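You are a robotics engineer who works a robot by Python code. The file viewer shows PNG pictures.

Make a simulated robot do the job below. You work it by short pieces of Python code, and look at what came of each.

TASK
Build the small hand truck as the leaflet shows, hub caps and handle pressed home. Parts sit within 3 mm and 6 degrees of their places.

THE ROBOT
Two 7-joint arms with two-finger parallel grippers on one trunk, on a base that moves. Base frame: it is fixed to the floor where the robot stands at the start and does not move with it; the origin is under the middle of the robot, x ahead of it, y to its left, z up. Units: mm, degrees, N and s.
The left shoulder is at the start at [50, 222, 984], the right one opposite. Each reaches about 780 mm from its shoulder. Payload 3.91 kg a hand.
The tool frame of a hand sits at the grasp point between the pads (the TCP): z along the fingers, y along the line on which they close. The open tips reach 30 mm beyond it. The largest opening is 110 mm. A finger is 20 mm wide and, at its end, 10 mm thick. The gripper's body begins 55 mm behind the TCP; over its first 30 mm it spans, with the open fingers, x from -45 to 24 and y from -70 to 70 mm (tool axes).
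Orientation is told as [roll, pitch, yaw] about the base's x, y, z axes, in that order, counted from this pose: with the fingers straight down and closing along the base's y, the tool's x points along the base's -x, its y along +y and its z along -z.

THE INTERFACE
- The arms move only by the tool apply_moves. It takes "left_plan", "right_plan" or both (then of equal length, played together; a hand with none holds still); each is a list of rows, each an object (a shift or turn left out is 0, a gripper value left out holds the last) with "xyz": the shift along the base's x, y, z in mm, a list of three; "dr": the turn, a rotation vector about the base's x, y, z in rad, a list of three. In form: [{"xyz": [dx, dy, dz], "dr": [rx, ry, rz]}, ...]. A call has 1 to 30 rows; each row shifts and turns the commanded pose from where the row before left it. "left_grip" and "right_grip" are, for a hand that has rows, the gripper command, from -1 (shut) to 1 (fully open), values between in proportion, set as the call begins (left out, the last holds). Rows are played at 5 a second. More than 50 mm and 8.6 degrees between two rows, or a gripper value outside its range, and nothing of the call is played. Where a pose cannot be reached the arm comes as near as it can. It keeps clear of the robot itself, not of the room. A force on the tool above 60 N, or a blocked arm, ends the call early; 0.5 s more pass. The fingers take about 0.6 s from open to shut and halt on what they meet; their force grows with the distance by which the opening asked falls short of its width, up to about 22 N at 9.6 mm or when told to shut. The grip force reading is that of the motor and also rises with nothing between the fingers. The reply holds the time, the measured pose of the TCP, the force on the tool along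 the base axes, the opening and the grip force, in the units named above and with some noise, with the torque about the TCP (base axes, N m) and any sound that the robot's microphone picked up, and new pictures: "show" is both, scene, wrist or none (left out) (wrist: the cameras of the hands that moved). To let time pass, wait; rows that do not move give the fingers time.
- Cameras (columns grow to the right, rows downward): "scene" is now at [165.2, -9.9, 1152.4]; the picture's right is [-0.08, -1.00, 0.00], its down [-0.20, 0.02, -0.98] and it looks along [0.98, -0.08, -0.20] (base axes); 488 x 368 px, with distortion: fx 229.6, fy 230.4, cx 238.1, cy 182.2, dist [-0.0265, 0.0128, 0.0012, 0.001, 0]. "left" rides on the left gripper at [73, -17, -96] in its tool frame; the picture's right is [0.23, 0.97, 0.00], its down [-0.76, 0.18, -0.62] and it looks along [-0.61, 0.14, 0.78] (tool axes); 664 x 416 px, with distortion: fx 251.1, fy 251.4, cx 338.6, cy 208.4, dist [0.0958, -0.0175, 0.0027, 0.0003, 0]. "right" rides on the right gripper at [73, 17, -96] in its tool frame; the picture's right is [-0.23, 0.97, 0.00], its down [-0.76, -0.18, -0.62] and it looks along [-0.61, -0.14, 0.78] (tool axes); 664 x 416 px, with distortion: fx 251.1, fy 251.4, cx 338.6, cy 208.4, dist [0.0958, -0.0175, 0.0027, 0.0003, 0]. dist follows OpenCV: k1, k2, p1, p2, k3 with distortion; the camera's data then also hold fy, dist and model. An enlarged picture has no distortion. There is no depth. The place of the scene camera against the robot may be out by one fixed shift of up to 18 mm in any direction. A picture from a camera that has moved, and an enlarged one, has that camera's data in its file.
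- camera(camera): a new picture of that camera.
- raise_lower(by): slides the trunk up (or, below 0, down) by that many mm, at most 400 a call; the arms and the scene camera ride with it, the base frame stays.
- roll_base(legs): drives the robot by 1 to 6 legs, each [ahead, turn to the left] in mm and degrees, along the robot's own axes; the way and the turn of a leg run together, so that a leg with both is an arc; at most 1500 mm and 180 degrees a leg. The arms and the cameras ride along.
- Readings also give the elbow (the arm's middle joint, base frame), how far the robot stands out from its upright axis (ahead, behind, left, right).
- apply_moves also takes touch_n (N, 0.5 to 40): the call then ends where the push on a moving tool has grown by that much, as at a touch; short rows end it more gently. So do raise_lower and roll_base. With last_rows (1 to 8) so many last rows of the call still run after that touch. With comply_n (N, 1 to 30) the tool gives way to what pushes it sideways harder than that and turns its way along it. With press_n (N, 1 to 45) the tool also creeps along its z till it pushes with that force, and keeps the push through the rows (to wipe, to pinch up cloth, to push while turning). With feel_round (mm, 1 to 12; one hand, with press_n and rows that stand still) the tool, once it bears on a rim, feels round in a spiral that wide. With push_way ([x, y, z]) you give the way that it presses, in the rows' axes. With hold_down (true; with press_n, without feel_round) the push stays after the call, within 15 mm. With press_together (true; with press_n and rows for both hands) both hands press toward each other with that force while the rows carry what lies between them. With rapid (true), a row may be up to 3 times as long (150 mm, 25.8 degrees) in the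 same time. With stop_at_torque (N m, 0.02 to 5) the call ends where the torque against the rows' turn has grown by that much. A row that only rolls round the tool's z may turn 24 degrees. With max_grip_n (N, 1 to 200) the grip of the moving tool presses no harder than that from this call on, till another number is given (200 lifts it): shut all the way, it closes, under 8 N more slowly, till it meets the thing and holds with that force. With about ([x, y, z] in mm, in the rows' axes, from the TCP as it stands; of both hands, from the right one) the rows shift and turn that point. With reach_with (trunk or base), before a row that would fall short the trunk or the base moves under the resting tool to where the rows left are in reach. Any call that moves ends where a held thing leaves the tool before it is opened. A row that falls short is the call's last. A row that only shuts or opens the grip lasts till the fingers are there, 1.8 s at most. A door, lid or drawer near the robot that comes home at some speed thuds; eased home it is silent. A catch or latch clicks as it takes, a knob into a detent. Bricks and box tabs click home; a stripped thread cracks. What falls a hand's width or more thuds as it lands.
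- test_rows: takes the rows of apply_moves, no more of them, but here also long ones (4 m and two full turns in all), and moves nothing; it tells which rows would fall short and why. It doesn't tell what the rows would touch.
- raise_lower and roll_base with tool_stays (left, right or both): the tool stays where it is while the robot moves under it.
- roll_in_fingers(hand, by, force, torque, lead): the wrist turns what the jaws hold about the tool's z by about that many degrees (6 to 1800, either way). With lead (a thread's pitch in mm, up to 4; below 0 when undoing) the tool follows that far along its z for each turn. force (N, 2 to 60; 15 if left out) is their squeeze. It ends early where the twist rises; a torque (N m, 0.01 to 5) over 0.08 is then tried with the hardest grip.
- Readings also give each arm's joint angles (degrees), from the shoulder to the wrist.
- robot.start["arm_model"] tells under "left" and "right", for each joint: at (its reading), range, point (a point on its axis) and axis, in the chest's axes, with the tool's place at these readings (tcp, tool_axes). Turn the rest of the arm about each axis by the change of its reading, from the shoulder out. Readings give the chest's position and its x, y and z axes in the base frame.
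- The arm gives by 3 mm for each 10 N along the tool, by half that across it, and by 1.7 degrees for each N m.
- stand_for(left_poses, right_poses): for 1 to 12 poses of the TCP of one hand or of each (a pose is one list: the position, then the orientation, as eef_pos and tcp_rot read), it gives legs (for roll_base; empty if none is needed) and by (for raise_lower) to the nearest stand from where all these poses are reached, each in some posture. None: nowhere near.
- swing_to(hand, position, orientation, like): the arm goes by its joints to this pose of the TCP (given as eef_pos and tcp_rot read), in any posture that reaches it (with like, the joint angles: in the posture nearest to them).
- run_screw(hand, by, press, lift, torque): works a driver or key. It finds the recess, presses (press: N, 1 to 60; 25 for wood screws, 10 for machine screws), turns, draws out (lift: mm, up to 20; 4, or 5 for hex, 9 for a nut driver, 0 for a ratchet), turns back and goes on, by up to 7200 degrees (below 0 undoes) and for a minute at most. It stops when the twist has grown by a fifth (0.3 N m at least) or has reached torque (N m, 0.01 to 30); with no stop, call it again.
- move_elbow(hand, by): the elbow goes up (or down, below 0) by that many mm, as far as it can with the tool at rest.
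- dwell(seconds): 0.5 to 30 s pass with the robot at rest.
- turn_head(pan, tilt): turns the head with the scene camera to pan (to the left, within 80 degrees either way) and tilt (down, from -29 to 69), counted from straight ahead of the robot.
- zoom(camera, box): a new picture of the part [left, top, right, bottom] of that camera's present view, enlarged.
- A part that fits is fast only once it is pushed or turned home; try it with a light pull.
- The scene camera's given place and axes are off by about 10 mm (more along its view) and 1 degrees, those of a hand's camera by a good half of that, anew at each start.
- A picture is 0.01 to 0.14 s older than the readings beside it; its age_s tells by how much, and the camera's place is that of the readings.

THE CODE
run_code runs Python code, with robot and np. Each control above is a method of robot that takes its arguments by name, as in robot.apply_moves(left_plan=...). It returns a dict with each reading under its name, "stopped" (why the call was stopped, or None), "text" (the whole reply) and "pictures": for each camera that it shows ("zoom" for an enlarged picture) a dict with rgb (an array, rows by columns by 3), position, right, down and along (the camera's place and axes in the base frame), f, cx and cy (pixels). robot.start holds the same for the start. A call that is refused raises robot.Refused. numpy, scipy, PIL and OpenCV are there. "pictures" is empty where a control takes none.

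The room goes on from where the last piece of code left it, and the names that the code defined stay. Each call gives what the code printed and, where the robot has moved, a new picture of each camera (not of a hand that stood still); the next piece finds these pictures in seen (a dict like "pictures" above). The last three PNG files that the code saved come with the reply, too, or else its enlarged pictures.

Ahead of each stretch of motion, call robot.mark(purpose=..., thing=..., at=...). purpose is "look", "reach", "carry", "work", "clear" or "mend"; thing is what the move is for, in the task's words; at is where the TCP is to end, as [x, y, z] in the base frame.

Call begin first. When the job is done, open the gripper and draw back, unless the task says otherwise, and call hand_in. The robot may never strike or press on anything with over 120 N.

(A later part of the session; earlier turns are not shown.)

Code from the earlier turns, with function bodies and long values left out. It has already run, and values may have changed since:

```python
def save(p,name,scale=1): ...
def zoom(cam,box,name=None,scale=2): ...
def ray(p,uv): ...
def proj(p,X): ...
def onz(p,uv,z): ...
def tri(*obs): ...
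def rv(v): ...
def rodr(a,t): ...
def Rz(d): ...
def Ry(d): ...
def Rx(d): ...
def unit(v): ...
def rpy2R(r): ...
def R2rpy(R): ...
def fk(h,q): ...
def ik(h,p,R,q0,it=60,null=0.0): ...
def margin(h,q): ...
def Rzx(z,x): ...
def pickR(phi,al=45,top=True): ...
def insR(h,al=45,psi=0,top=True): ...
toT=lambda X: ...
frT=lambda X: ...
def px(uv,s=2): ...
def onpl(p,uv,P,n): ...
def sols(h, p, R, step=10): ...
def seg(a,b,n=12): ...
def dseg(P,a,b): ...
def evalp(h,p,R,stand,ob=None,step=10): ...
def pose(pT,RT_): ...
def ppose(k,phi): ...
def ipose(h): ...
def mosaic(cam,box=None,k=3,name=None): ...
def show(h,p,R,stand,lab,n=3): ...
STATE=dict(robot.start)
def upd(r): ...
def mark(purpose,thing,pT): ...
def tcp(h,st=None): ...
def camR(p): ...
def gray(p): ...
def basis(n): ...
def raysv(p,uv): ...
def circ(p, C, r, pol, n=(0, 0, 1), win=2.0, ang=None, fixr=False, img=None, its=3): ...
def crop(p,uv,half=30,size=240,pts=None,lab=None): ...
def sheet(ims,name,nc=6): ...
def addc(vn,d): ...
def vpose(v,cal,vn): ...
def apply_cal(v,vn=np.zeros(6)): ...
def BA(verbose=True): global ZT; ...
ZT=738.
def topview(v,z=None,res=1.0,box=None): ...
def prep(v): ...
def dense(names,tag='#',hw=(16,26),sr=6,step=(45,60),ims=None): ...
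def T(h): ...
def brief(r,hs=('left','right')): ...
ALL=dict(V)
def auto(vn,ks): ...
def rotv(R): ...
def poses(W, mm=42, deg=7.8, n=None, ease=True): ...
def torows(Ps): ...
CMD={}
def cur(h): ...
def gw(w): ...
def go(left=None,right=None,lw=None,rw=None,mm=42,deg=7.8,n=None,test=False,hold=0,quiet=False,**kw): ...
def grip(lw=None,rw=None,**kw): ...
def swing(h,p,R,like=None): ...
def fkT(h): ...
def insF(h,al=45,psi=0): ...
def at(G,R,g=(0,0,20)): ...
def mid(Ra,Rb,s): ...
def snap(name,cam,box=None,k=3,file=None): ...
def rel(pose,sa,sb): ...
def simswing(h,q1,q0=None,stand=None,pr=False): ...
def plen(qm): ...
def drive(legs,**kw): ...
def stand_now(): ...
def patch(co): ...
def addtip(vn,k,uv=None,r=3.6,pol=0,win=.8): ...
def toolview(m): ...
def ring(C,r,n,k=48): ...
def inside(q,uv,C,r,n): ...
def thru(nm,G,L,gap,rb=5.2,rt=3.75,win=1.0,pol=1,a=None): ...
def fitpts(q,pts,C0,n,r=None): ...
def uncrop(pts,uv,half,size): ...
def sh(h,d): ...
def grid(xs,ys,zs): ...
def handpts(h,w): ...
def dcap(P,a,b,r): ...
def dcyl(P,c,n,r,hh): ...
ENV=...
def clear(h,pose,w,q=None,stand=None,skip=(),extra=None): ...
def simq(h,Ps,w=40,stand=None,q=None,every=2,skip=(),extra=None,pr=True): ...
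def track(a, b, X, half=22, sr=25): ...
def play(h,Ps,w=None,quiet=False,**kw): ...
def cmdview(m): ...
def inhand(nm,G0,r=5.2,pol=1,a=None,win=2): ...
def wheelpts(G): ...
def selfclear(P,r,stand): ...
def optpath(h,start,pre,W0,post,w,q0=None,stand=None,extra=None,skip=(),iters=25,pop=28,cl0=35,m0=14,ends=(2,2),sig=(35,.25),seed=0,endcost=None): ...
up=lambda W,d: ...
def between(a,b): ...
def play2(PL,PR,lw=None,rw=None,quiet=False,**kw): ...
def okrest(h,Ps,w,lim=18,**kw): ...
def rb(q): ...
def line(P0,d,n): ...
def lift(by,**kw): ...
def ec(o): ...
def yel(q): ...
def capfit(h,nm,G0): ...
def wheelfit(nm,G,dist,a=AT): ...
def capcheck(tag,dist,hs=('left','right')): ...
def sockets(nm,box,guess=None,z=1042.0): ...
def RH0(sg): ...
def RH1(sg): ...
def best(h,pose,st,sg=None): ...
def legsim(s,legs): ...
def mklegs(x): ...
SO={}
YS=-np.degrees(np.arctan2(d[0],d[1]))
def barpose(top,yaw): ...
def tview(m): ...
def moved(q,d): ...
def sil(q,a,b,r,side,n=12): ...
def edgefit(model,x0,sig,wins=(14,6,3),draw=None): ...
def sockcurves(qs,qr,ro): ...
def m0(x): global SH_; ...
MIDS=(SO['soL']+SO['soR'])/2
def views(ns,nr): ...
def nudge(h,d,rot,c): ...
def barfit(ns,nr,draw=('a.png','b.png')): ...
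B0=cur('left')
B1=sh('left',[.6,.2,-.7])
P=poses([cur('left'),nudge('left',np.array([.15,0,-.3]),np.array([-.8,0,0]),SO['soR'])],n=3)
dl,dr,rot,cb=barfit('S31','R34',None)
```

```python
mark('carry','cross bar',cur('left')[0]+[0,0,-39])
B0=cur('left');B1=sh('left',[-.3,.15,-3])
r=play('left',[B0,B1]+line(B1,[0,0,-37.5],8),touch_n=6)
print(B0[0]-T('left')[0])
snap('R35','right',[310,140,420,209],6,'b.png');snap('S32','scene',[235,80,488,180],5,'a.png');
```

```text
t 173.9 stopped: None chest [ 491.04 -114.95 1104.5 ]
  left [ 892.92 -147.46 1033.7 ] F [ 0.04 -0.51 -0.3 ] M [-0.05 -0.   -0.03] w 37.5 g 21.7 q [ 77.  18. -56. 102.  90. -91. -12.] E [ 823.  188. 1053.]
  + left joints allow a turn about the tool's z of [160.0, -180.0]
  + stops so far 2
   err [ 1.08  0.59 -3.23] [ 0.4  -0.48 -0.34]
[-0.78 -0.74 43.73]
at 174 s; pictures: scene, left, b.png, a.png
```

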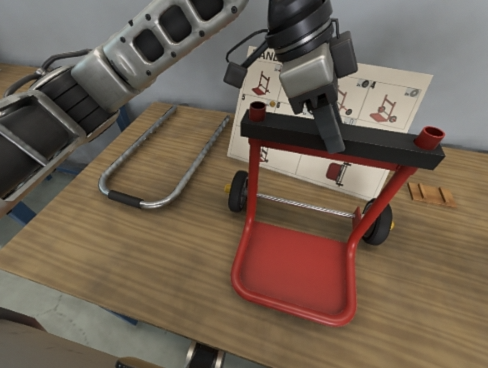

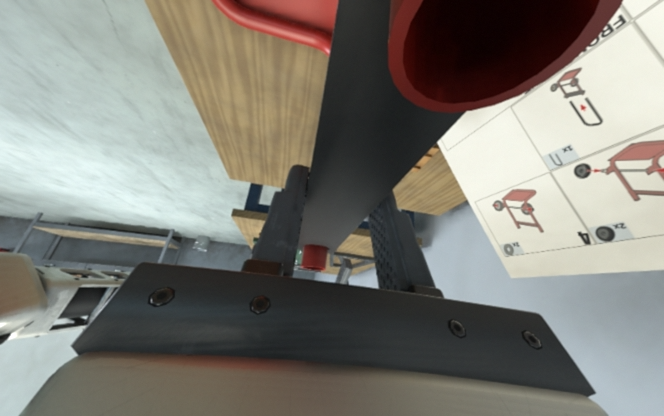

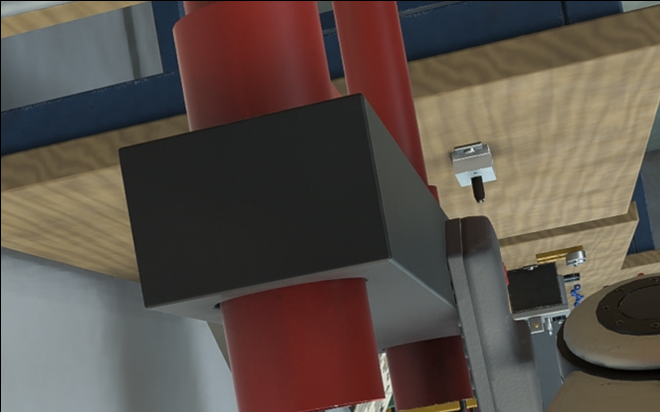

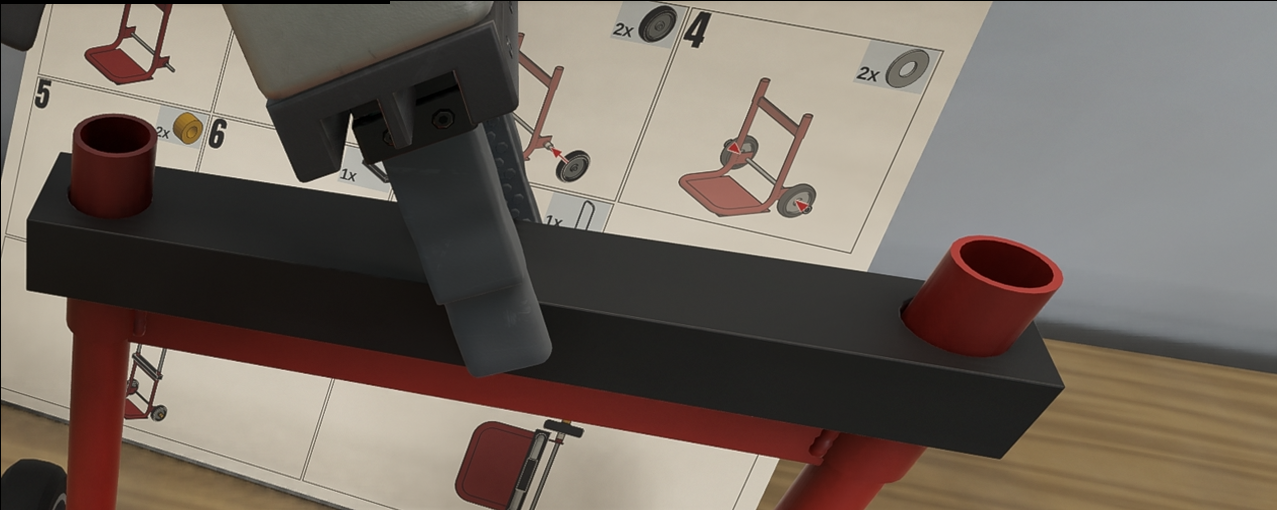

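```python
r=go(left=[sh('left',[0,0,-1.6])],n=1,hold=2)
if r['left_mean force'][2]>1:
    mark('clear','cross bar',cur('left')[0]+[0,10,60]);r=grip(lw=56)
R0h=RH0(-1)
m=ALL['S21'];q=tview(m)
def hm(x):
    c=np.array([x[0],x[1],ZT+x[3]]);R=Rz(x[2]);C=[]
    for qq in (q,tview(ALL['S20'])):
        for sd in (1,-1):
            C.append((qq,sil(qq,c+R@[0,-38,0],c+R@[0,38,0],x[3],sd)))
            for y in (110,-110): C.append((qq,sil(qq,c+R@[70,y,-(x[3]-x[4])*70/436],c+R@[250,y,-(x[3]-x[4])*250/436],x[4],sd)))
    return C
x=edgefit(hm,[880,272,-5,11.5,9],np.array([3,3,1,1,1.]),(8,4,3));print(x)
GRIP=np.array([x[0],x[1],ZT+x[3]]);YH=x[2];RG,RTUBE=x[3],x[4]
for nm,uv in (('S21',(646,235)),('S20',(704,112)),('S20',(416,66))): print(Rz(-YH)@(toT(onz(ALL[nm],uv,ZT+9))-GRIP))
snap('S33','scene',[160,95,241,156],6,'a.png');
```

```text
t 174.6 stopped: None chest [ 490.94 -114.94 1104.6 ]
  left [ 892.92 -147.46 1033.3 ] F [0.73 0.22 3.4 ] M [ 0.01 -0.   -0.05] w 37.5 g 22.3 q [ 77.  18. -56. 102.  90. -91. -12.] E [ 823.  188. 1053.]
  + left_mean force [0.18, 0.12, 2.16]
  + right_mean force [-0.51, -0.16, 0.05]
  + left joints allow a turn about the tool's z of [160.0, -180.0]
  + stops so far 2
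   err [ 1.08  0.59 -2.03] [ 0.4  -0.57 -0.29]
t 175.2 stopped: None chest [ 491.04 -114.95 1104.5 ]
  left [ 892.61 -147.53 1032.9 ] F [ 0.01  0.91 -0.2 ] M [-0.   -0.03 -0.02] w 56.5 g 0.1 q [ 77.  18. -56. 102.  90. -91. -12.] E [ 820.  184. 1050.]
  + left_mean force [0.17, -0.33, 1.1]
  + right_mean force [0.05, 0.33, -0.19]
  + left joints allow a turn about the tool's z of [160.0, -180.0]
  + stops so far 2
edge med 0.22 px, n 144, >1.5px 11
[878.8  271.3   -4.98  12.16   9.45]
[ 439.83 -110.61   -3.16]
[ 445.22 -108.51   -3.16]
[442.02 112.21  -3.16]
at 175 s; pictures: scene, left, a.png
```

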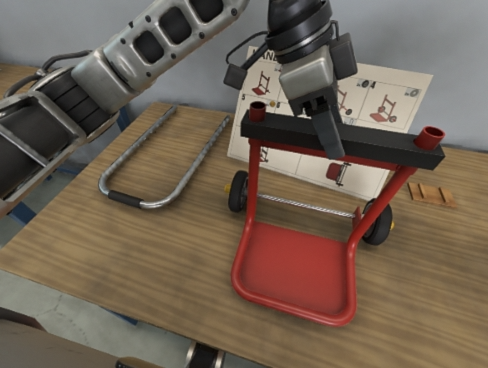

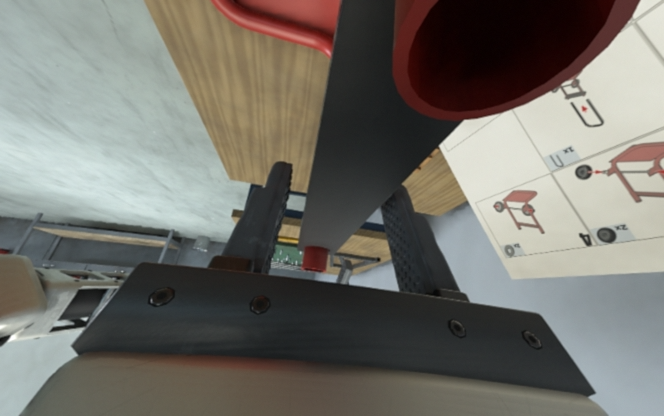

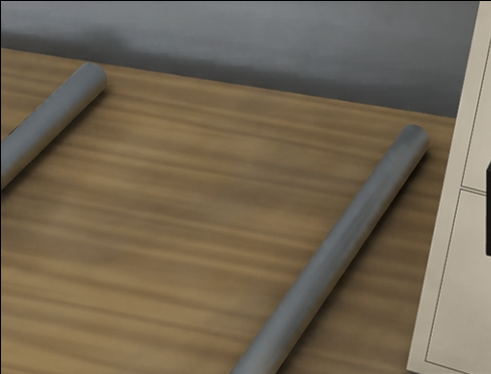

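```python
LH=440;GZ=19.8
HT=Rzx([0,0,-1],[0,-1,0])
def hpose(c,H): return at(c,H@HT,(0,0,GZ))
H0=Rz(YH)@Ry(.35);H1=Rz(YS)@np.c_[[0,0,-1.],[0,-1,0],[-1,0,0]]
hp=np.vstack([seg([50,110,0],[LH-9,110,0],14),seg([50,-110,0],[LH-9,-110,0],14),[[15,95,0],[15,-95,0],[0,60,0],[0,-60,0]]])
HX=np.c_[hp@HT+[0,0,GZ],np.full(len(hp),9.5)]
ENV['bar']=lambda P:dcap(P,[896,-40,1009],[889.5,-275,1009],21)
print('red box',[toT(onz(ALL['S1'],uv,818)) for uv in [(86,300),(0,336)]])
pk=hpose(GRIP,H0);p0,Rq=cur('left')
W=[(p0+[0,8,50],Rq),at([875,120,1040],mid(Rq,pk[1],.5)),up(pk,45)]
PsH=poses([cur('left')]+W);oH=simq('left',PsH,56,every=99);print([round(x[3]) for x in oH])
qk=simq('left',[pk],40,q=oH[-1][0])[0][0]
HS=['hleg','hleg2','hgrip']
Ha=Rz(YH)@Rx(-35);Hb=Rz(YH)@Rx(-80)@Rz(10);Hc=mid(Hb,H1,.5)
W0=[hpose(GRIP+[0,10,110],Ha),hpose([880,250,1050],Hb),hpose([880,130,1350],Hc),hpose(MIDS+[0,90,LH+55],mid(Hb,H1,.92))]
WH=optpath('left',pk,[up(pk,25)],W0,[hpose(MIDS+[0,0,LH+25],H1)],24,q0=qk,extra=HX,skip=HS,iters=30,pop=24,m0=14,sig=(30,.15),cl0=50,ends=(3,2))
o=simq('left',poses(WH+[hpose(MIDS+[0,0,LH-62],H1)]),24,q=qk,extra=HX,skip=HS);print([round(selfclear(x[5],x[6],stand_now())) for x in o]);print([round(-R[2,2],2) for p,R in poses(WH)])
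go(left=W+[pk]+WH[1:]+[hpose(MIDS+[0,0,LH-62],H1)],test=True);
```

```text
red box [array([1109.83,  656.34,  818.  ]), array([1028.94,  669.52,  818.  ])]
0 [ 892. -148. 1035.] [ 77.  18. -56. 102.  90. -91. -12.] e0 m24 c6 bar [ 821.  188. 1051.]
25 [879. 271. 815.] [ 49.  73. -61. 104.  77. -83. 113.] e0 m32 c32 hgrip [ 620.  389. 1045.]
  worst e 0 m 14 (5, 'upL')
[6, 10, 31, 29, 26, 22, 5, 15, 22, 32, 50, 67, 86, 103, 118, 132, 147, 146, 145, 144, 142, 126, 100, 73, 45, 32]
0 [879. 271. 770.] [ 45.  71. -63. 101.  74. -77. 113.] e0 m38 c2 table [ 624.  384. 1030.]
  worst e 0 m 38 (2, 'table')
cost 268.69051691595314
0 [879. 271. 770.] [ 45.  71. -63. 101.  74. -77. 113.] e0 m38 c0 table [ 624.  384. 1030.]
2 [874. 274. 820.] [ 47.  77. -59. 104.  83. -78. 114.] e0 m37 c34 wall [ 605.  394. 1055.]
4 [851. 286. 865.] [ 45.  90. -56. 107. 102. -69. 112.] e0 m37 c47 wall [ 556.  405. 1100.]
6 [848. 285. 925.] [ 48.  93. -53. 102. 120. -75. 105.] e0 m40 c49 wall [ 544.  406. 1114.]
8 [ 855.  266. 1002.] [ 54.  87. -46.  94. 133. -91. 104.] e0 m24 c47 wall [ 567.  405. 1099.]
10 [ 861.  241. 1082.] [  61.   79.  -41.   86.  143. -102.  112.] e0 m13 c47 wall [ 606.  398. 1084.]
12 [ 862.  215. 1157.] [  67.   73.  -38.   83.  155. -103.  123.] e0 m9 c48 wall [ 634.  389. 1080.]
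14 [ 856.  190. 1236.] [ 66.  72. -30.  87. 164. -90. 136.] e2 m0 c45 wall [ 635.  389. 1080.]
16 [ 845.  163. 1314.] [ 62.  67. -15.  95. 164. -71. 151.] e0 m0 c50 wall [ 651.  381. 1065.]
18 [ 837.  131. 1371.] [ 62.  66. -12. 106. 164. -47. 160.] e0 m0 c60 wall [ 656.  379. 1064.]
20 [ 837.   94. 1393.] [ 62.  65. -15. 119. 162. -18. 163.] e0 m2 c68 wall [ 662.  376. 1061.]
22 [ 852.   41. 1403.] [ 78.  60. -37. 128. 157.  16. 163.] e0 m7 c70 wall [ 696.  361. 1087.]
24 [ 873.  -19. 1409.] [ 87.  40. -51. 128. 154.  47. 152.] e0 m10 c65 leaf [ 774.  291. 1105.]
26 [ 894.  -73. 1415.] [ 89.  18. -57. 117. 141.  68. 147.] e0 m23 c53 leaf [ 826.  187. 1110.]
28 [ 905. -110. 1424.] [ 92.   1. -58. 102. 130.  83. 148.] e0 m24 c60 leaf [ 836.   98. 1124.]
30 [ 900. -129. 1444.] [ 96.  -7. -51.  99. 143.  89. 137.] e0 m16 c57 leaf [ 830.   56. 1148.]
32 [ 888. -144. 1475.] [104. -16. -40.  92. 157.  97. 127.] e0 m7 c120 upL [ 810.   18. 1189.]
34 [ 876. -154. 1500.] [114. -23. -26.  80. 164. 104. 119.] e8 m0 c67 upL [ 780.  -14. 1231.]
36 [ 872. -157. 1483.] [115. -23. -19.  78. 164. 111. 115.] e53 m0 c-4 upL [ 777.  -12. 1238.]
38 [ 872. -157. 1420.] [104. -23. -28.  93. 164. 115. 117.] e27 m0 c-22 cross [ 798.  -15. 1186.]
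  worst e 53 m 0 (-29, 'bar')
[99, 99, 99, 99, 99, 99, 99, 99, 99, 99, 99, 99, 99, 99, 99, 99, 99, 99, 99, 99, 99, 99, 99, 99, 81, 59, 48, 49, 56, 48, 39, 36, 33, 33, 16, 8, 14, 28, 23]
[np.float64(1.0), np.float64(1.0), np.float64(1.0), np.float64(0.98), np.float64(0.95), np.float64(0.92), np.float64(0.86), np.float64(0.8), np.float64(0.72), np.float64(0.63), np.float64(0.53), np.float64(0.42), np.float64(0.31), np.float64(0.18), np.float64(0.07), np.float64(-0.05), np.float64(-0.17), np.float64(-0.29), np.float64(-0.4), np.float64(-0.5), np.float64(-0.59), np.float64(-0.67), np.float64(-0.73), np.float64(-0.78), np.float64(-0.81), np.float64(-0.83), np.float64(-0.84), np.float64(-0.83), np.float64(-0.8), np.float64(-0.73), np.float64(-0.65), np.float64(-0.55), np.float64(-0.44), np.float64(-0.32), np.float64(-0.19), np.float64(-0.06), np.float64(-0.0)]
63 rows: left hand would fall short: row 27, 28, 29, 30 (row 27: the arm would meet the robot's body; short by 18.0 mm and 8.0 degrees; no clear posture reaches the last pose from here; it does with the base -100.0 mm ahead and 0.0 to the left; it does with the tool turned by [-3.0, 30.0, 0.0] degrees about the base axes; with reach_with the robot looks for a place from which the rows are in reach)
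at 175 s; pictures: scene
```

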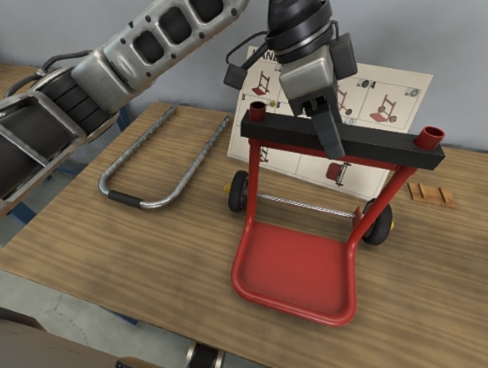

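```python
import inspect
print(stand_now())
print(T('left'),T('right'))
print(ENV.keys())
print(HT,H0,H1,pk,HS,GZ)
print(HX)
```

```text
(491.04369043783225, -114.95013736918435, 0.5424808665535084, 1104.5)
(array([ 892.61, -147.53, 1032.9 ]), array([[ 0.02,  1.  , -0.01],
       [ 0.86, -0.03, -0.51],
       [-0.51,  0.  , -0.86]])) (array([ 876.73, -383.71, 1037.1 ]), array([[-0.09, -0.99,  0.1 ],
       [-0.64,  0.14,  0.76],
       [-0.76,  0.  , -0.64]]))
dict_keys(['table', 'upL', 'upR', 'cross', 'axle', 'plate', 'leaf', 'rack', 'hleg', 'hgrip', 'whR', 'whL', 'benchL', 'benchR', 'wall', 'hleg2', 'bar'])
[[ 0. -1.  0.]
 [-1. -0.  0.]
 [ 0. -0. -1.]] [[ 1.    0.09  0.01]
 [-0.09  1.   -0.  ]
 [-0.01  0.    1.  ]] [[ 0.   -0.03 -1.  ]
 [ 0.   -1.    0.03]
 [-1.    0.    0.  ]] (array([878.92, 271.29, 769.61]), array([[-0.09, -1.  , -0.01],
       [-1.  ,  0.09,  0.  ],
       [ 0.  ,  0.01, -1.  ]])) ['hleg', 'hleg2', 'hgrip'] 19.8
[[-110.    -50.     19.8     9.5 ]
 [-110.    -79.31   19.8     9.5 ]
 [-110.   -108.62   19.8     9.5 ]
 [-110.   -137.92   19.8     9.5 ]
 [-110.   -167.23   19.8     9.5 ]
 [-110.   -196.54   19.8     9.5 ]
 [-110.   -225.85   19.8     9.5 ]
 [-110.   -255.15   19.8     9.5 ]
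 [-110.   -284.46   19.8     9.5 ]
 [-110.   -313.77   19.8     9.5 ]
 [-110.   -343.08   19.8     9.5 ]
 [-110.   -372.38   19.8     9.5 ]
 [-110.   -401.69   19.8     9.5 ]
 [-110.   -431.     19.8     9.5 ]
 [ 110.    -50.     19.8     9.5 ]
 [ 110.    -79.31   19.8     9.5 ]
 [ 110.   -108.62   19.8     9.5 ]
 [ 110.   -137.92   19.8     9.5 ]
 [ 110.   -167.23   19.8     9.5 ]
 [ 110.   -196.54   19.8     9.5 ]
 [ 110.   -225.85   19.8     9.5 ]
 [ 110.   -255.15   19.8     9.5 ]
 [ 110.   -284.46   19.8     9.5 ]
 [ 110.   -313.77   19.8     9.5 ]
 [ 110.   -343.08   19.8     9.5 ]
 [ 110.   -372.38   19.8     9.5 ]
 [ 110.   -401.69   19.8     9.5 ]
 [ 110.   -431.     19.8     9.5 ]
 [ -95.    -15.     19.8     9.5 ]
 [  95.    -15.     19.8     9.5 ]
 [ -60.      0.     19.8     9.5 ]
 [  60.      0.     19.8     9.5 ]]
at 175 s; pictures: none, as the robot has not moved
```

```python
from PIL import Image
for c in ['scene','left','right']:
    r=robot.camera(camera=c)
    im=list(r['pictures'].values())[0]['rgb']
    Image.fromarray(im).resize((im.shape[1]*2,im.shape[0]*2),Image.LANCZOS).save(f'/tmp/now_{c}.png')
print(r['text'])
```

```text
taken
at 175 s; pictures: now_scene.png, now_left.png, now_right.png
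```

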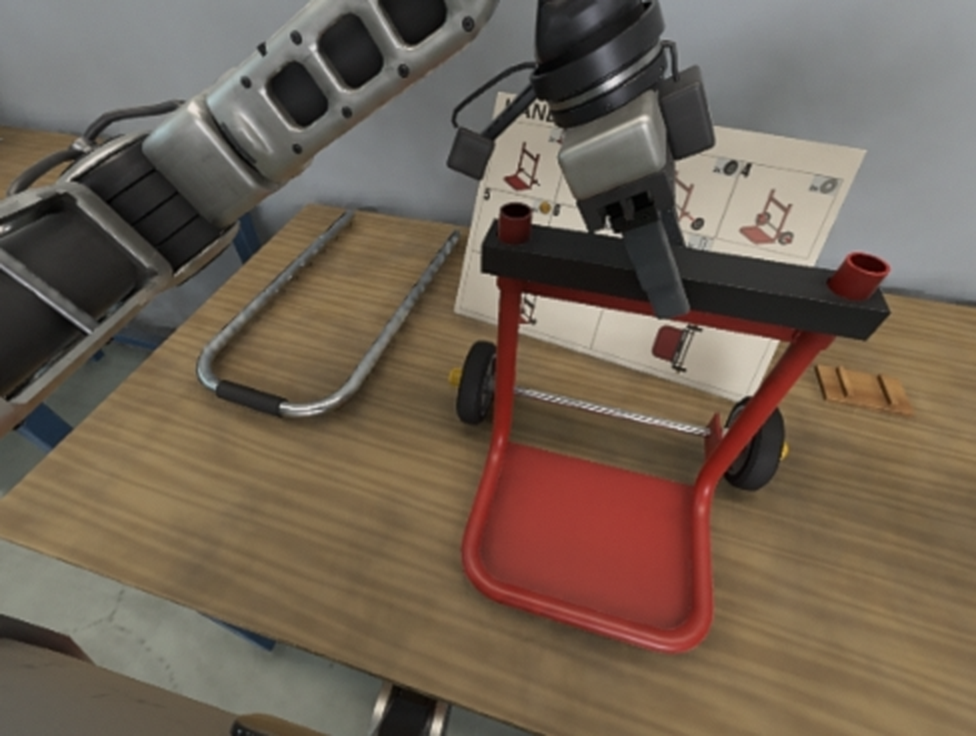

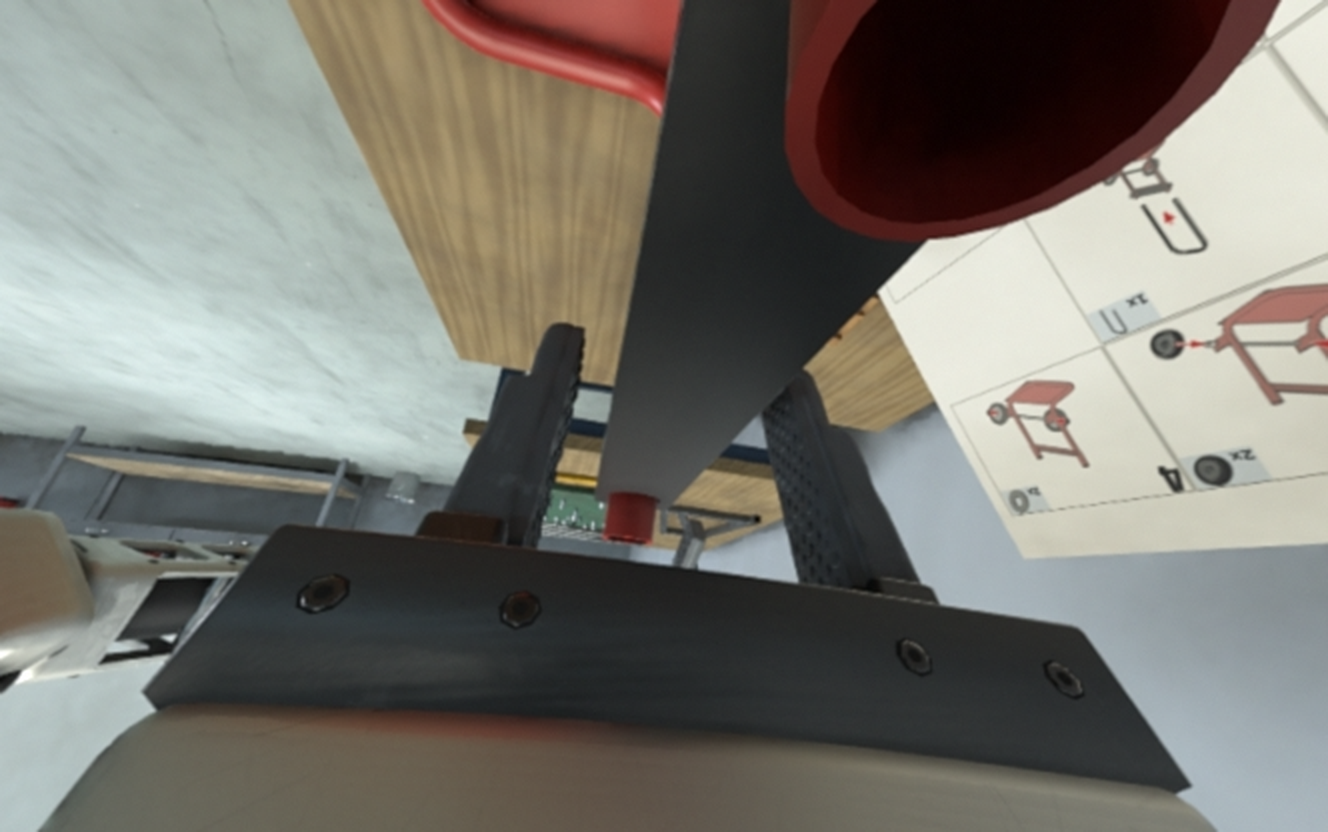

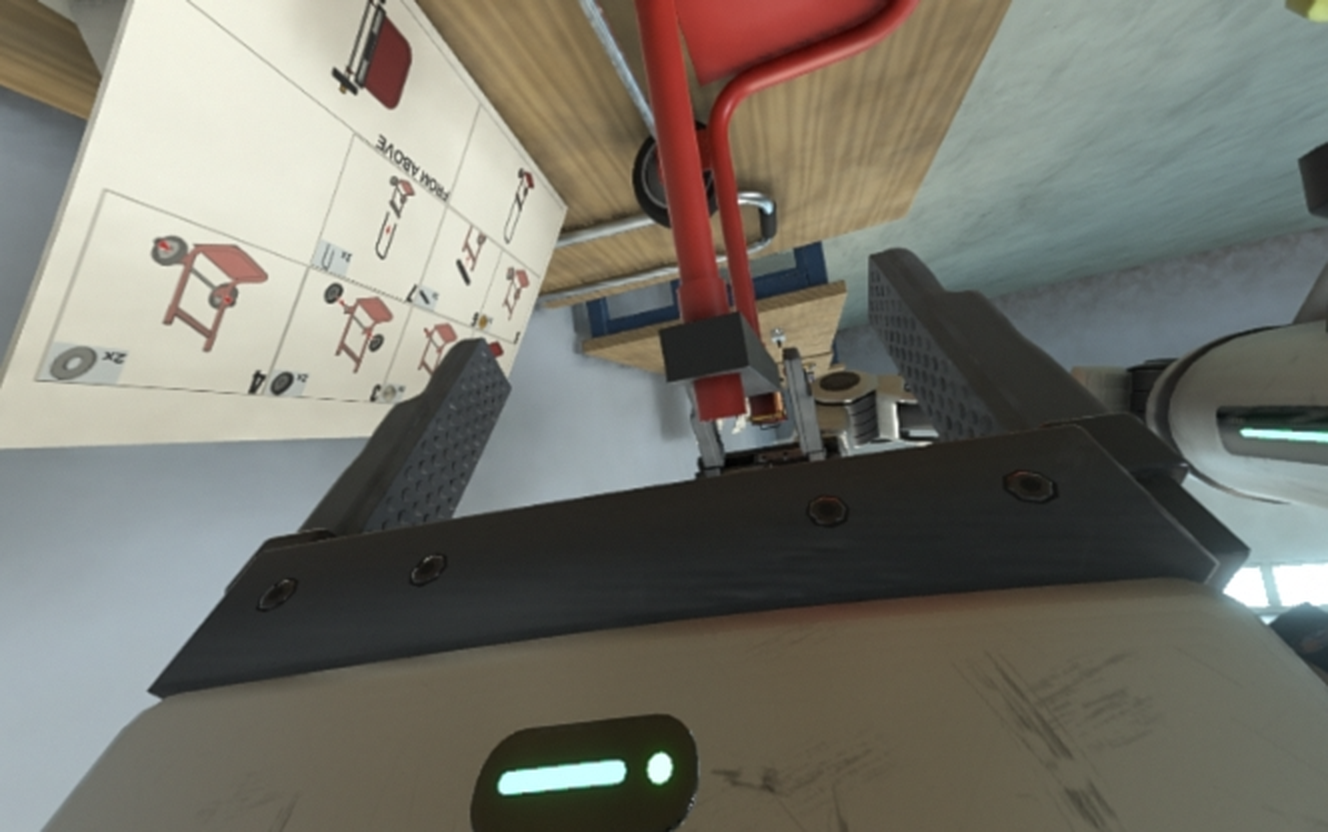

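```python
S0=stand_now()
def fkS(h,q,st):
    p,R=fk(h,q)[:2];B=Rz(st[2]);return B@p+[st[0],st[1],st[3]],B@R
def ikS(h,pose,st,q0,**kw):
    B=Rz(st[2]);return ik(h,B.T@(pose[0]-[st[0],st[1],st[3]]),B.T@pose[1],q0,**kw)
top=hpose(MIDS+[0,0,LH+22],H1);home=hpose(MIDS+[0,0,LH-62],H1)
print(top,home)
for du in (0,-50,-80,-110,-140):
  for dz in (0,30,80,130):
    st=(S0[0]+du,S0[1],S0[2],S0[3]+dz)
    print(du,dz,'| pick',best('left',pk,st,-1),'| top',best('left',top,st,-1),'| home',best('left',home,st,-1))
```

```text
(array([ 872.42, -156.82, 1504.37]), array([[ 0.03,  0.  ,  1.  ],
       [ 1.  ,  0.  , -0.03],
       [ 0.  ,  1.  ,  0.  ]])) (array([ 872.42, -156.82, 1420.37]), array([[ 0.03,  0.  ,  1.  ],
       [ 1.  ,  0.  , -0.03],
       [ 0.  ,  1.  ,  0.  ]]))
0 0 | pick sw100 m43 [ 68.  73. -92. 101.  79. -70. 115.] | top sw120 m20 [146.   1. -68.  72.  52. -95. -28.] | home sw130 m21 [146.   8. -79.  93.  57. -94. -10.]
0 30 | pick sw100 m47 [ 61.  70. -87.  97.  76. -67. 114.] | top sw130 m21 [149.   5. -77.  80.  59. -91. -19.] | home sw130 m19 [145.   8. -81.  99.  56. -96.  -5.]
0 80 | pick sw100 m52 [ 51.  66. -82.  91.  73. -63. 113.] | top sw130 m21 [147.   7. -79.  92.  57. -94. -11.] | home sw140 m20 [150.   9. -91. 107.  60. -91.   8.]
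0 130 | pick sw100 m57 [ 44.  60. -80.  82.  70. -58. 110.] | top sw140 m19 [151.   9. -89. 102.  62. -90.   2.] | home sw140 m21 [147.   8. -94. 115.  57. -94.  16.]
-50 0 | pick sw100 m45 [ 74.  64. -95.  88.  83. -70. 110.] | top sw120 m24 [146.   1. -76.  65.  54. -85. -29.] | home sw120 m25 [140.   7. -79.  87.  50. -90. -14.]
-50 30 | pick sw100 m47 [ 68.  62. -92.  85.  81. -68. 109.] | top sw120 m26 [143.   3. -77.  74.  53. -87. -23.] | home sw130 m25 [145.   8. -88.  93.  55. -86.  -5.]
-50 80 | pick sw100 m52 [ 59.  58. -89.  78.  78. -63. 107.] | top sw120 m25 [140.   6. -79.  86.  50. -90. -15.] | home sw130 m26 [142.   9. -91. 102.  52. -89.   3.]
-50 130 | pick sw100 m57 [ 53.  52. -86.  69.  77. -58. 104.] | top sw130 m26 [144.   9. -89.  96.  54. -87.  -3.] | home sw130 m23 [139.   9. -94. 109.  48. -92.  10.]
-80 0 | pick sw100 m45 [ 75.  59. -96.  80.  86. -70. 107.] | top sw120 m22 [145.  -1. -80.  60.  56. -80. -30.] | home sw120 m29 [139.   6. -83.  83.  50. -85. -15.]
-80 30 | pick sw100 m47 [ 70.  57. -94.  77.  84. -68. 106.] | top sw120 m25 [143.   2. -81.  70.  54. -82. -24.] | home sw120 m29 [137.   7. -84.  89.  48. -86. -10.]
-80 80 | pick sw100 m52 [ 62.  52. -91.  69.  82. -63. 103.] | top sw120 m29 [140.   6. -83.  82.  50. -85. -16.] | home sw130 m29 [141.   9. -95.  98.  51. -83.   2.]
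-80 130 | pick sw100 m56 [ 56.  47. -88.  59.  81. -59.  99.] | top sw120 m28 [136.   8. -85.  92.  47. -87.  -8.] | home sw130 m29 [138.   9. -98. 105.  46. -86.  10.]
-110 0 | pick sw100 m44 [ 76.  53. -97.  71.  88. -71. 103.] | top sw130 m21 [149.  -2. -92.  54.  65. -70. -29.] | home sw120 m28 [139.   5. -86.  78.  50. -79. -16.]
-110 30 | pick sw100 m47 [ 72.  51. -95.  67.  87. -68. 102.] | top sw120 m24 [142.   1. -84.  64.  55. -76. -25.] | home sw120 m30 [137.   7. -88.  84.  48. -81. -11.]
-110 80 | pick sw100 m51 [ 65.  46. -92.  59.  85. -64.  98.] | top sw120 m28 [139.   5. -86.  77.  51. -79. -16.] | home sw120 m31 [133.   8. -90.  93.  44. -84.  -4.]
-110 130 | pick sw80 m45 [ 49.  38. -65.  47.  68. -67.  91.] | top sw120 m30 [136.   7. -88.  87.  47. -82.  -8.] | home sw130 m31 [ 138.    8. -101.  100.   45.  -81.    9.]
-140 0 | pick sw100 m43 [ 77.  47. -97.  59.  90. -72.  98.] | top sw120 m17 [143.  -6. -87.  46.  59. -69. -34.] | home sw120 m27 [138.   4. -89.  72.  51. -74. -17.]
-140 30 | pick sw100 m46 [ 73.  44. -95.  55.  90. -69.  96.] | top sw120 m22 [141.  -1. -88.  57.  56. -71. -27.] | home sw120 m28 [136.   5. -91.  78.  48. -76. -12.]
-140 80 | pick sw90 m43 [ 61.  39. -81.  45.  80. -68.  91.] | top sw120 m26 [138.   3. -89.  71.  51. -74. -18.] | home sw120 m30 [133.   7. -93.  87.  43. -78.  -4.]
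-140 130 | pick sw-50 m26 [ 53.   4.  60.  28. -46. -72.  55.] | top sw120 m29 [135.   6. -92.  82.  46. -77.  -9.] | home sw120 m31 [129.   8. -96.  95.  38. -81.   3.]
at 175 s; pictures: none, as the robot has not moved
```

```python
def ends(P): return np.array([P[0]+P[1]@[s*110,-LH,GZ] for s in (-1,1)])
def twist(P,m=1.0,d=180): # torque in tool axes about grip, per (m g d)
    g=P[1].T@[0,0,-1.];return np.cross([0,-1.,0],g)
def showq(Q,st):
    for q in Q:
        P=fkS('left',q,st);cl,k,Pp,r=clear('left',P,24,q,st,HS,HX)
        print(q.round(),P[0].round(),'ends',ends(P).round().tolist(),'c%.0f %s self%.0f'%(cl,k,selfclear(Pp,r,st)),twist(P).round(2))
st=(S0[0]-80,S0[1],S0[2],S0[3]+30)
qa=ikS('left',pk,st,[70,57,-94,77,84,-68,106])[0];qb=ikS('left',top,st,[143,2,-81,70,54,-82,-24])[0]
showq([qa+(qb-qa)*s for s in np.linspace(0,1,16)],st)
```

```text
[ 70.  57. -94.  77.  84. -68. 106.] [879. 271. 770.] ends [[1327.0, 343.0, 747.0], [1308.0, 123.0, 747.0]] c0 table self99 [-1.  0.  0.]
[ 75.  53. -93.  76.  82. -69.  97.] [922. 246. 809.] ends [[1375.0, 222.0, 829.0], [1310.0, 12.0, 821.0]] c-25 wall self99 [-1.    0.    0.04]
[ 80.  49. -92.  76.  80. -70.  89.] [960. 221. 853.] ends [[1394.0, 101.0, 913.0], [1288.0, -90.0, 889.0]] c-45 wall self99 [-0.98  0.    0.11]
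[ 85.  46. -91.  75.  78. -71.  80.] [992. 194. 901.] ends [[1385.0, -14.0, 991.0], [1247.0, -179.0, 945.0]] c-38 wall self99 [-0.96  0.    0.21]
[ 90.  42. -90.  75.  76. -71.  71.] [1018.  167.  953.] ends [[1354.0, -120.0, 1059.0], [1192.0, -251.0, 987.0]] c-8 wall self99 [-0.92  0.    0.32]
[ 94.  39. -90.  74.  74. -72.  63.] [1038.  139. 1007.] ends [[1303.0, -214.0, 1112.0], [1129.0, -306.0, 1014.0]] c22 leaf self99 [-0.88  0.    0.44]
[ 99.  35. -89.  74.  72. -73.  54.] [1051.  110. 1064.] ends [[1240.0, -294.0, 1149.0], [1064.0, -342.0, 1026.0]] c35 leaf self99 [-0.83  0.    0.56]
[104.  31. -88.  73.  70. -74.  45.] [1057.   81. 1121.] ends [[1171.0, -356.0, 1168.0], [1003.0, -360.0, 1026.0]] c67 bar self99 [-0.76  0.    0.65]
[109.  28. -87.  73.  68. -75.  37.] [1056.   51. 1178.] ends [[1101.0, -400.0, 1171.0], [951.0, -359.0, 1015.0]] c42 bar self99 [-0.69  0.    0.71]
[114.  24. -86.  72.  66. -76.  28.] [1047.   22. 1234.] ends [[1037.0, -426.0, 1160.0], [911.0, -342.0, 1000.0]] c7 bar self99 [-0.61  0.    0.73]
[119.  20. -85.  72.  64. -77.  19.] [1033.   -8. 1289.] ends [[981.0, -434.0, 1140.0], [884.0, -311.0, 986.0]] c-23 bar self99 [-0.52  0.    0.7 ]
[124.  17. -84.  71.  62. -78.  11.] [1011.  -38. 1341.] ends [[938.0, -425.0, 1115.0], [870.0, -269.0, 976.0]] c-19 bar self99 [-0.42  0.    0.63]
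[128.  13. -83.  71.  60. -79.   2.] [ 984.  -68. 1389.] ends [[909.0, -402.0, 1090.0], [868.0, -218.0, 976.0]] c-16 bar self99 [-0.32  0.    0.52]
[133.  10. -83.  70.  58. -80.  -7.] [ 951.  -98. 1432.] ends [[892.0, -366.0, 1070.0], [874.0, -162.0, 990.0]] c-12 bar self88 [-0.22  0.    0.37]
[138.   6. -82.  70.  56. -81. -15.] [ 914. -128. 1471.] ends [[887.0, -320.0, 1061.0], [885.0, -104.0, 1019.0]] c-10 bar self71 [-0.11  0.    0.19]
[143.   2. -81.  69.  54. -82. -24.] [ 872. -157. 1504.] ends [[889.0, -267.0, 1064.0], [895.0, -47.0, 1064.0]] c17 upL self55 [ 0.  0. -0.]
at 175 s; pictures: none, as the robot has not moved
```

```python
HT_R=HT.copy();HX_R=HX.copy();pk_R=pk
HT=HT_R@Rz(180);HX=HX_R*[-1,-1,1,1]
pk=hpose(GRIP,H0);top=hpose(MIDS+[0,0,LH+22],H1);home=hpose(MIDS+[0,0,LH-62],H1)
print(pk,top)
def ends(P): return np.array([P[0]+P[1]@[s*110,LH,GZ] for s in (-1,1)])
print(ends(pk),ends(top))
ax=rotv(top[1]@pk[1].T);print(ax,np.degrees(np.linalg.norm(ax)))
for s in (.25,.5,.75): print(s,(rv(ax*s)@pk[1]).round(2).T)
```

```text
(array([878.92, 271.29, 769.61]), array([[ 0.09,  1.  , -0.01],
       [ 1.  , -0.09,  0.  ],
       [ 0.  , -0.01, -1.  ]])) (array([ 872.42, -156.82, 1504.37]), array([[-0.03, -0.  ,  1.  ],
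       [-1.  , -0.  , -0.03],
       [ 0.  , -1.  ,  0.  ]]))
[[1307.58  123.49  747.12]
 [1326.69  342.66  747.12]] [[ 895.31  -47.42 1064.37]
 [ 889.11 -267.34 1064.37]]
[ 2.18 -0.13 -2.2 ] 177.6111285627478
0.25 [[ 0.56  0.67  0.49]
 [ 0.81 -0.56 -0.16]
 [ 0.17  0.49 -0.86]]
0.5 [[ 0.72 -0.04  0.69]
 [ 0.45 -0.73 -0.51]
 [ 0.53  0.68 -0.51]]
0.75 [[ 0.48 -0.73  0.49]
 [ 0.11 -0.5  -0.86]
 [ 0.87  0.47 -0.16]]
at 175 s; pictures: none, as the robot has not moved
```

```python
import time
qnow=np.array(STATE['left_joint angles']);P0=cur('left');print(P0[0],qnow)
def geo(s,p): return (np.array(p,float),rv(ax*s)@pk[1])
for du,dz in ((0,0),(-60,0),(-100,0),(-100,-30),(-100,40),(-140,0)):
    st=(S0[0]+du,S0[1],S0[2],S0[3]+dz)
    qa=ikS('left',pk,st,[60,60,-80,85,80,-72,-72])[0]
    W=[pk,up(pk,30),geo(.25,[870,250,980]),geo(.5,[860,170,1220]),geo(.75,[860,30,1440]),top]
    Ps=poses(W)+line(top,np.array([0,0,-84.]),2)[1:]
    print(du,dz,len(Ps));o=simq('left',Ps,24,st,qa,every=5,skip=HS,extra=HX)
```

```text
[ 891.84 -148.05 1035.33] [ 77.   18.3 -56.5 102.   89.7 -90.6 -12.1]
0 0 28
0 [879. 271. 770.] [ 59.  72. -81. 101.  77. -73. -66.] e0 m42 c0 table [ 632.  386. 1052.]
5 [874. 261. 917.] [  76.   72.  -76.  119.   69. -103.  -73.] e0 m12 c-52 leaf [ 643.  386. 1083.]
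10 [ 864.  219. 1097.] [ 135.   58. -112.  129.   79. -115.  -89.] e3 m0 c13 leaf [ 664.  352. 1221.]
15 [ 860.  139. 1287.] [ 160.   38. -110.  117.   83. -115. -124.] e0 m0 c-21 bar [ 629.  278. 1332.]
20 [ 860.   22. 1445.] [ 166.   21. -101.   93.   77. -102. -165.] e0 m4 c-6 bar [ 610.  198. 1380.]
25 [ 871. -138. 1504.] [ 170.    4. -106.   74.   86.  -73. -172.] e84 m0 c12 upL [ 596.  109. 1397.]
27 [ 872. -157. 1420.] [ 170.    6. -108.   93.   80.  -70. -172.] e33 m0 c-22 cross [ 597.  120. 1397.]
  worst e 94 m 0 (-52, 'leaf')
-60 0 28
0 [879. 271. 770.] [ 63.  62. -80.  86.  79. -76. -72.] e0 m39 c0 table [ 617.  363. 1036.]
5 [874. 261. 917.] [  80.   63.  -79.  104.   68. -102.  -78.] e0 m13 c-52 leaf [ 626.  366. 1082.]
10 [ 864.  219. 1097.] [ 122.   54. -103.  116.   70. -115.  -96.] e3 m0 c13 leaf [ 642.  338. 1202.]
15 [ 860.  139. 1287.] [ 148.   36. -106.  107.   72. -114. -129.] e0 m1 c-21 bar [ 616.  269. 1315.]
20 [ 860.   22. 1445.] [ 157.   19.  -99.   85.   68. -100. -168.] e0 m4 c-6 bar [ 595.  188. 1367.]
25 [ 871. -138. 1504.] [ 169.   -1. -116.   66.   90.  -63. -172.] e91 m0 c12 upL [ 544.   87. 1395.]
27 [ 872. -157. 1420.] [ 170.    1. -120.   86.   83.  -58. -172.] e34 m0 c-22 cross [ 541.   94. 1396.]
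  worst e 103 m 0 (-52, 'leaf')
-100 0 28
0 [879. 271. 770.] [ 65.  55. -79.  74.  79. -77. -77.] e0 m38 c0 table [ 609.  341. 1029.]
5 [874. 261. 917.] [  83.   57.  -82.   94.   67. -100.  -82.] e0 m15 c-52 leaf [ 614.  348. 1084.]
10 [ 864.  219. 1097.] [ 114.   50.  -96.  106.   64. -115. -102.] e3 m0 c13 leaf [ 627.  325. 1185.]
15 [ 860.  139. 1287.] [ 140.   34. -102.  100.   65. -113. -134.] e0 m2 c-21 bar [ 607.  260. 1298.]
20 [ 860.   22. 1445.] [ 150.   17.  -97.   79.   62.  -98. -172.] e0 m0 c-6 bar [ 585.  178. 1355.]
25 [ 871. -138. 1504.] [ 164.   -3. -119.   59.   90.  -59. -172.] e101 m0 c12 upL [ 528.   73. 1387.]
27 [ 872. -157. 1420.] [ 170.   -4. -129.   80.   86.  -49. -172.] e34 m0 c-22 cross [ 503.   70. 1393.]
  worst e 114 m 0 (-52, 'leaf')
-100 -30 28
0 [879. 271. 770.] [ 68.  56. -78.  77.  80. -81. -76.] e0 m34 c0 table [ 606.  346. 1010.]
5 [874. 261. 917.] [  86.   57.  -80.   94.   69. -104.  -83.] e0 m11 c-52 leaf [ 616.  348. 1064.]
10 [ 864.  219. 1097.] [ 120.   48.  -99.  104.   68. -115. -104.] e2 m0 c13 leaf [ 622.  319. 1178.]
15 [ 860.  139. 1287.] [ 143.   32. -102.   94.   66. -113. -138.] e0 m2 c-21 bar [ 600.  251. 1280.]
20 [ 860.   22. 1445.] [ 156.   13. -104.   70.   69.  -92. -172.] e11 m0 c-6 bar [ 561.  159. 1342.]
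25 [ 871. -138. 1504.] [ 161.   -6. -114.   48.   90.  -62. -172.] e132 m0 c12 upL [ 541.   59. 1350.]
27 [ 872. -157. 1420.] [ 168.   -4. -125.   73.   89.  -52. -172.] e62 m0 c-22 cross [ 510.   73. 1362.]
  worst e 147 m 0 (-52, 'leaf')
-100 40 28
0 [879. 271. 770.] [ 62.  52. -80.  69.  78. -72. -78.] e0 m43 c0 table [ 614.  331. 1053.]
5 [874. 261. 917.] [ 79.  57. -84.  93.  65. -95. -80.] e0 m20 c-52 leaf [ 614.  347. 1112.]
10 [ 864.  219. 1097.] [ 105.   51.  -92.  109.   59. -115.  -99.] e3 m0 c13 leaf [ 632.  330. 1194.]
15 [ 860.  139. 1287.] [ 135.   36. -101.  106.   63. -114. -128.] e0 m1 c-21 bar [ 617.  270. 1320.]
20 [ 860.   22. 1445.] [ 147.   20.  -97.   88.   60. -100. -165.] e0 m7 c-6 bar [ 594.  194. 1384.]
25 [ 871. -138. 1504.] [ 168.   -2. -125.   71.   89.  -55. -172.] e63 m0 c12 upL [ 510.   79. 1433.]
27 [ 872. -157. 1420.] [ 170.   -4. -128.   88.   79.  -51. -171.] e0 m0 c-22 cross [ 503.   74. 1434.]
  worst e 75 m 0 (-52, 'leaf')
-140 0 28
0 [879. 271. 770.] [ 68.  46. -79.  59.  79. -78. -83.] e0 m37 c0 table [ 602.  311. 1024.]
5 [874. 261. 917.] [ 85.  50. -84.  82.  67. -98. -87.] e0 m17 c-52 leaf [ 602.  326. 1088.]
10 [ 864.  219. 1097.] [ 106.   45.  -89.   96.   57. -115. -108.] e0 m0 c13 leaf [ 611.  307. 1168.]
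15 [ 860.  139. 1287.] [ 131.   32.  -96.   91.   56. -113. -140.] e0 m2 c-21 bar [ 597.  248. 1277.]
20 [ 860.   22. 1445.] [ 147.   14.  -99.   71.   60.  -92. -172.] e6 m0 c-6 bar [ 560.  162. 1349.]
25 [ 871. -138. 1504.] [ 159.   -7. -120.   49.   90.  -56. -172.] e116 m0 c12 upL [ 516.   57. 1374.]
27 [ 872. -157. 1420.] [ 166.   -7. -133.   72.   87.  -45. -172.] e42 m0 c-22 cross [ 484.   55. 1385.]
  worst e 131 m 0 (-52, 'leaf')
at 175 s; pictures: none, as the robot has not moved
```

```python
axR=ax.copy();ax=axR*(1-2*np.pi/np.linalg.norm(axR))
for du,dz in ((0,0),(-60,0),(-100,0),(-100,-30),(-100,40),(-140,0)):
    st=(S0[0]+du,S0[1],S0[2],S0[3]+dz)
    qa=ikS('left',pk,st,[60,60,-80,85,80,-72,-72])[0]
    W=[pk,up(pk,30),geo(.25,[870,250,980]),geo(.5,[860,170,1220]),geo(.75,[860,30,1440]),top]
    Ps=poses(W)+line(top,np.array([0,0,-84.]),2)[1:]
    print(du,dz,len(Ps));o=simq('left',Ps,24,st,qa,every=4,skip=HS,extra=HX)
```

```text
0 0 28
0 [879. 271. 770.] [ 59.  72. -81. 101.  77. -73. -66.] e0 m42 c0 table [ 632.  386. 1052.]
4 [876. 265. 887.] [ 68.  81. -71. 103. 100. -81. -60.] e0 m34 c21 wall [ 598.  400. 1086.]
8 [ 868.  243. 1015.] [ 75.  89. -63. 104. 124. -82. -40.] e0 m33 c29 benchL [ 561.  405. 1107.]
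12 [ 861.  190. 1173.] [ 87.  88. -51. 108. 134. -78.  -1.] e0 m30 c64 benchL [ 564.  405. 1116.]
16 [ 860.  119. 1325.] [107.  70. -45. 108. 117. -73.  50.] e0 m36 c191 benchL [ 641.  384. 1150.]
20 [ 860.   20. 1446.] [130.  46. -55. 103.  85. -75. 101.] e0 m40 c127 bar [ 697.  311. 1255.]
24 [ 868. -104. 1499.] [145.  16. -68.  86.  61. -88. 143.] e0 m25 c19 bar [ 701.  173. 1347.]
27 [ 872. -157. 1420.] [142.   7. -75.  93.  53. -98. 168.] e0 m4 c-22 cross [ 716.  125. 1344.]
  worst e 0 m 4 (-22, 'cross')
-60 0 28
0 [879. 271. 770.] [ 63.  62. -80.  86.  79. -76. -72.] e0 m39 c0 table [ 617.  363. 1036.]
4 [876. 265. 887.] [ 70.  70. -71.  89.  98. -85. -63.] e0 m30 c21 wall [ 592.  381. 1070.]
8 [ 868.  243. 1015.] [ 76.  77. -62.  91. 119. -86. -40.] e0 m29 c29 benchL [ 562.  394. 1093.]
12 [ 861.  190. 1173.] [ 89.  77. -53.  97. 128. -79.  -3.] e0 m36 c64 benchL [ 561.  394. 1114.]
16 [ 860.  119. 1325.] [107.  64. -51.  99. 114. -70.  44.] e0 m45 c191 benchL [ 609.  371. 1159.]
20 [ 860.   20. 1446.] [128.  44. -61.  95.  84. -68.  95.] e0 m42 c127 bar [ 650.  302. 1253.]
24 [ 868. -104. 1499.] [141.  15. -72.  79.  58. -80. 140.] e0 m29 c19 bar [ 658.  166. 1336.]
27 [ 872. -157. 1420.] [138.   6. -79.  86.  49. -89. 165.] e0 m7 c-22 cross [ 674.  122. 1330.]
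  worst e 0 m 7 (-22, 'cross')
-100 0 28
0 [879. 271. 770.] [ 65.  55. -79.  74.  79. -77. -77.] e0 m38 c0 table [ 609.  341. 1029.]
4 [876. 265. 887.] [ 72.  62. -70.  77.  96. -88. -66.] e0 m27 c21 wall [ 589.  362. 1063.]
8 [ 868.  243. 1015.] [ 78.  68. -61.  81. 115. -89. -42.] e0 m26 c29 benchL [ 562.  379. 1087.]
12 [ 861.  190. 1173.] [ 89.  69. -53.  88. 124. -81.  -5.] e0 m34 c64 benchL [ 558.  381. 1114.]
16 [ 860.  119. 1325.] [107.  59. -53.  91. 112. -70.  39.] e0 m45 c191 benchL [ 592.  357. 1163.]
20 [ 860.   20. 1446.] [126.  41. -63.  89.  83. -64.  91.] e0 m44 c127 bar [ 623.  291. 1251.]
24 [ 868. -104. 1499.] [138.  13. -73.  72.  56. -74. 137.] e0 m32 c19 bar [ 630.  156. 1328.]
27 [ 872. -157. 1420.] [135.   5. -80.  80.  46. -84. 162.] e0 m10 c-22 cross [ 647.  116. 1318.]
  worst e 0 m 10 (-22, 'cross')
-100 -30 28
0 [879. 271. 770.] [ 68.  56. -78.  77.  80. -81. -76.] e0 m34 c0 table [ 606.  346. 1010.]
4 [876. 265. 887.] [ 76.  62. -69.  78.  96. -92. -65.] e0 m23 c21 wall [ 590.  363. 1042.]
8 [ 868.  243. 1015.] [ 82.  67. -60.  79. 115. -93. -40.] e0 m22 c29 benchL [ 569.  376. 1065.]
12 [ 861.  190. 1173.] [ 94.  66. -53.  84. 123. -86.  -2.] e0 m29 c64 benchL [ 571.  374. 1096.]
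16 [ 860.  119. 1325.] [111.  55. -53.  85. 111. -73.  39.] e0 m42 c191 benchL [ 602.  345. 1152.]
20 [ 860.   20. 1446.] [130.  37. -63.  81.  85. -66.  87.] e0 m40 c127 bar [ 621.  276. 1240.]
24 [ 868. -104. 1499.] [142.   9. -74.  63.  60. -72. 132.] e0 m28 c19 bar [ 617.  139. 1312.]
27 [ 872. -157. 1420.] [139.   3. -82.  72.  50. -81. 158.] e0 m14 c-22 cross [ 631.  107. 1303.]
  worst e 0 m 14 (-22, 'cross')
-100 40 28
0 [879. 271. 770.] [ 62.  52. -80.  69.  78. -72. -78.] e0 m43 c0 table [ 614.  331. 1053.]
4 [876. 265. 887.] [ 68.  61. -71.  76.  95. -83. -68.] e0 m32 c21 wall [ 589.  360. 1091.]
8 [ 868.  243. 1015.] [ 72.  69. -62.  82. 115. -84. -45.] e0 m31 c29 benchL [ 555.  381. 1117.]
12 [ 861.  190. 1173.] [ 83.  73. -54.  92. 125. -76.  -8.] e0 m39 c64 benchL [ 541.  388. 1143.]
16 [ 860.  119. 1325.] [100.  64. -53.  98. 112. -64.  38.] e0 m46 c191 benchL [ 576.  370. 1181.]
20 [ 860.   20. 1446.] [121.  45. -62.  98.  79. -62.  95.] e0 m46 c127 bar [ 623.  309. 1266.]
24 [ 868. -104. 1499.] [133.  16. -71.  83.  51. -78. 142.] e0 m30 c19 bar [ 648.  172. 1347.]
27 [ 872. -157. 1420.] [129.   6. -78.  88.  40. -88. 165.] e0 m7 c-22 cross [ 667.  124. 1336.]
  worst e 0 m 7 (-22, 'cross')
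-140 0 28
0 [879. 271. 770.] [ 68.  46. -79.  59.  79. -78. -83.] e0 m37 c0 table [ 602.  311. 1024.]
4 [876. 265. 887.] [ 75.  53. -70.  64.  94. -90. -71.] e0 m25 c21 wall [ 586.  336. 1061.]
8 [ 868.  243. 1015.] [ 80.  60. -60.  69. 111. -92. -45.] e0 m23 c29 benchL [ 561.  357. 1085.]
12 [ 861.  190. 1173.] [ 90.  61. -53.  78. 119. -84.  -8.] e0 m31 c64 benchL [ 554.  362. 1115.]
16 [ 860.  119. 1325.] [105.  54. -53.  83. 109. -70.  34.] e0 m45 c191 benchL [ 576.  340. 1166.]
20 [ 860.   20. 1446.] [124.  37. -63.  81.  82. -61.  85.] e0 m46 c127 bar [ 598.  276. 1249.]
24 [ 868. -104. 1499.] [136.  10. -73.  64.  54. -69. 133.] e0 m33 c19 bar [ 602.  141. 1320.]
27 [ 872. -157. 1420.] [132.   3. -81.  72.  43. -79. 159.] e0 m13 c-22 cross [ 618.  106. 1307.]
  worst e 0 m 13 (-22, 'cross')
at 175 s; pictures: none, as the robot has not moved
```

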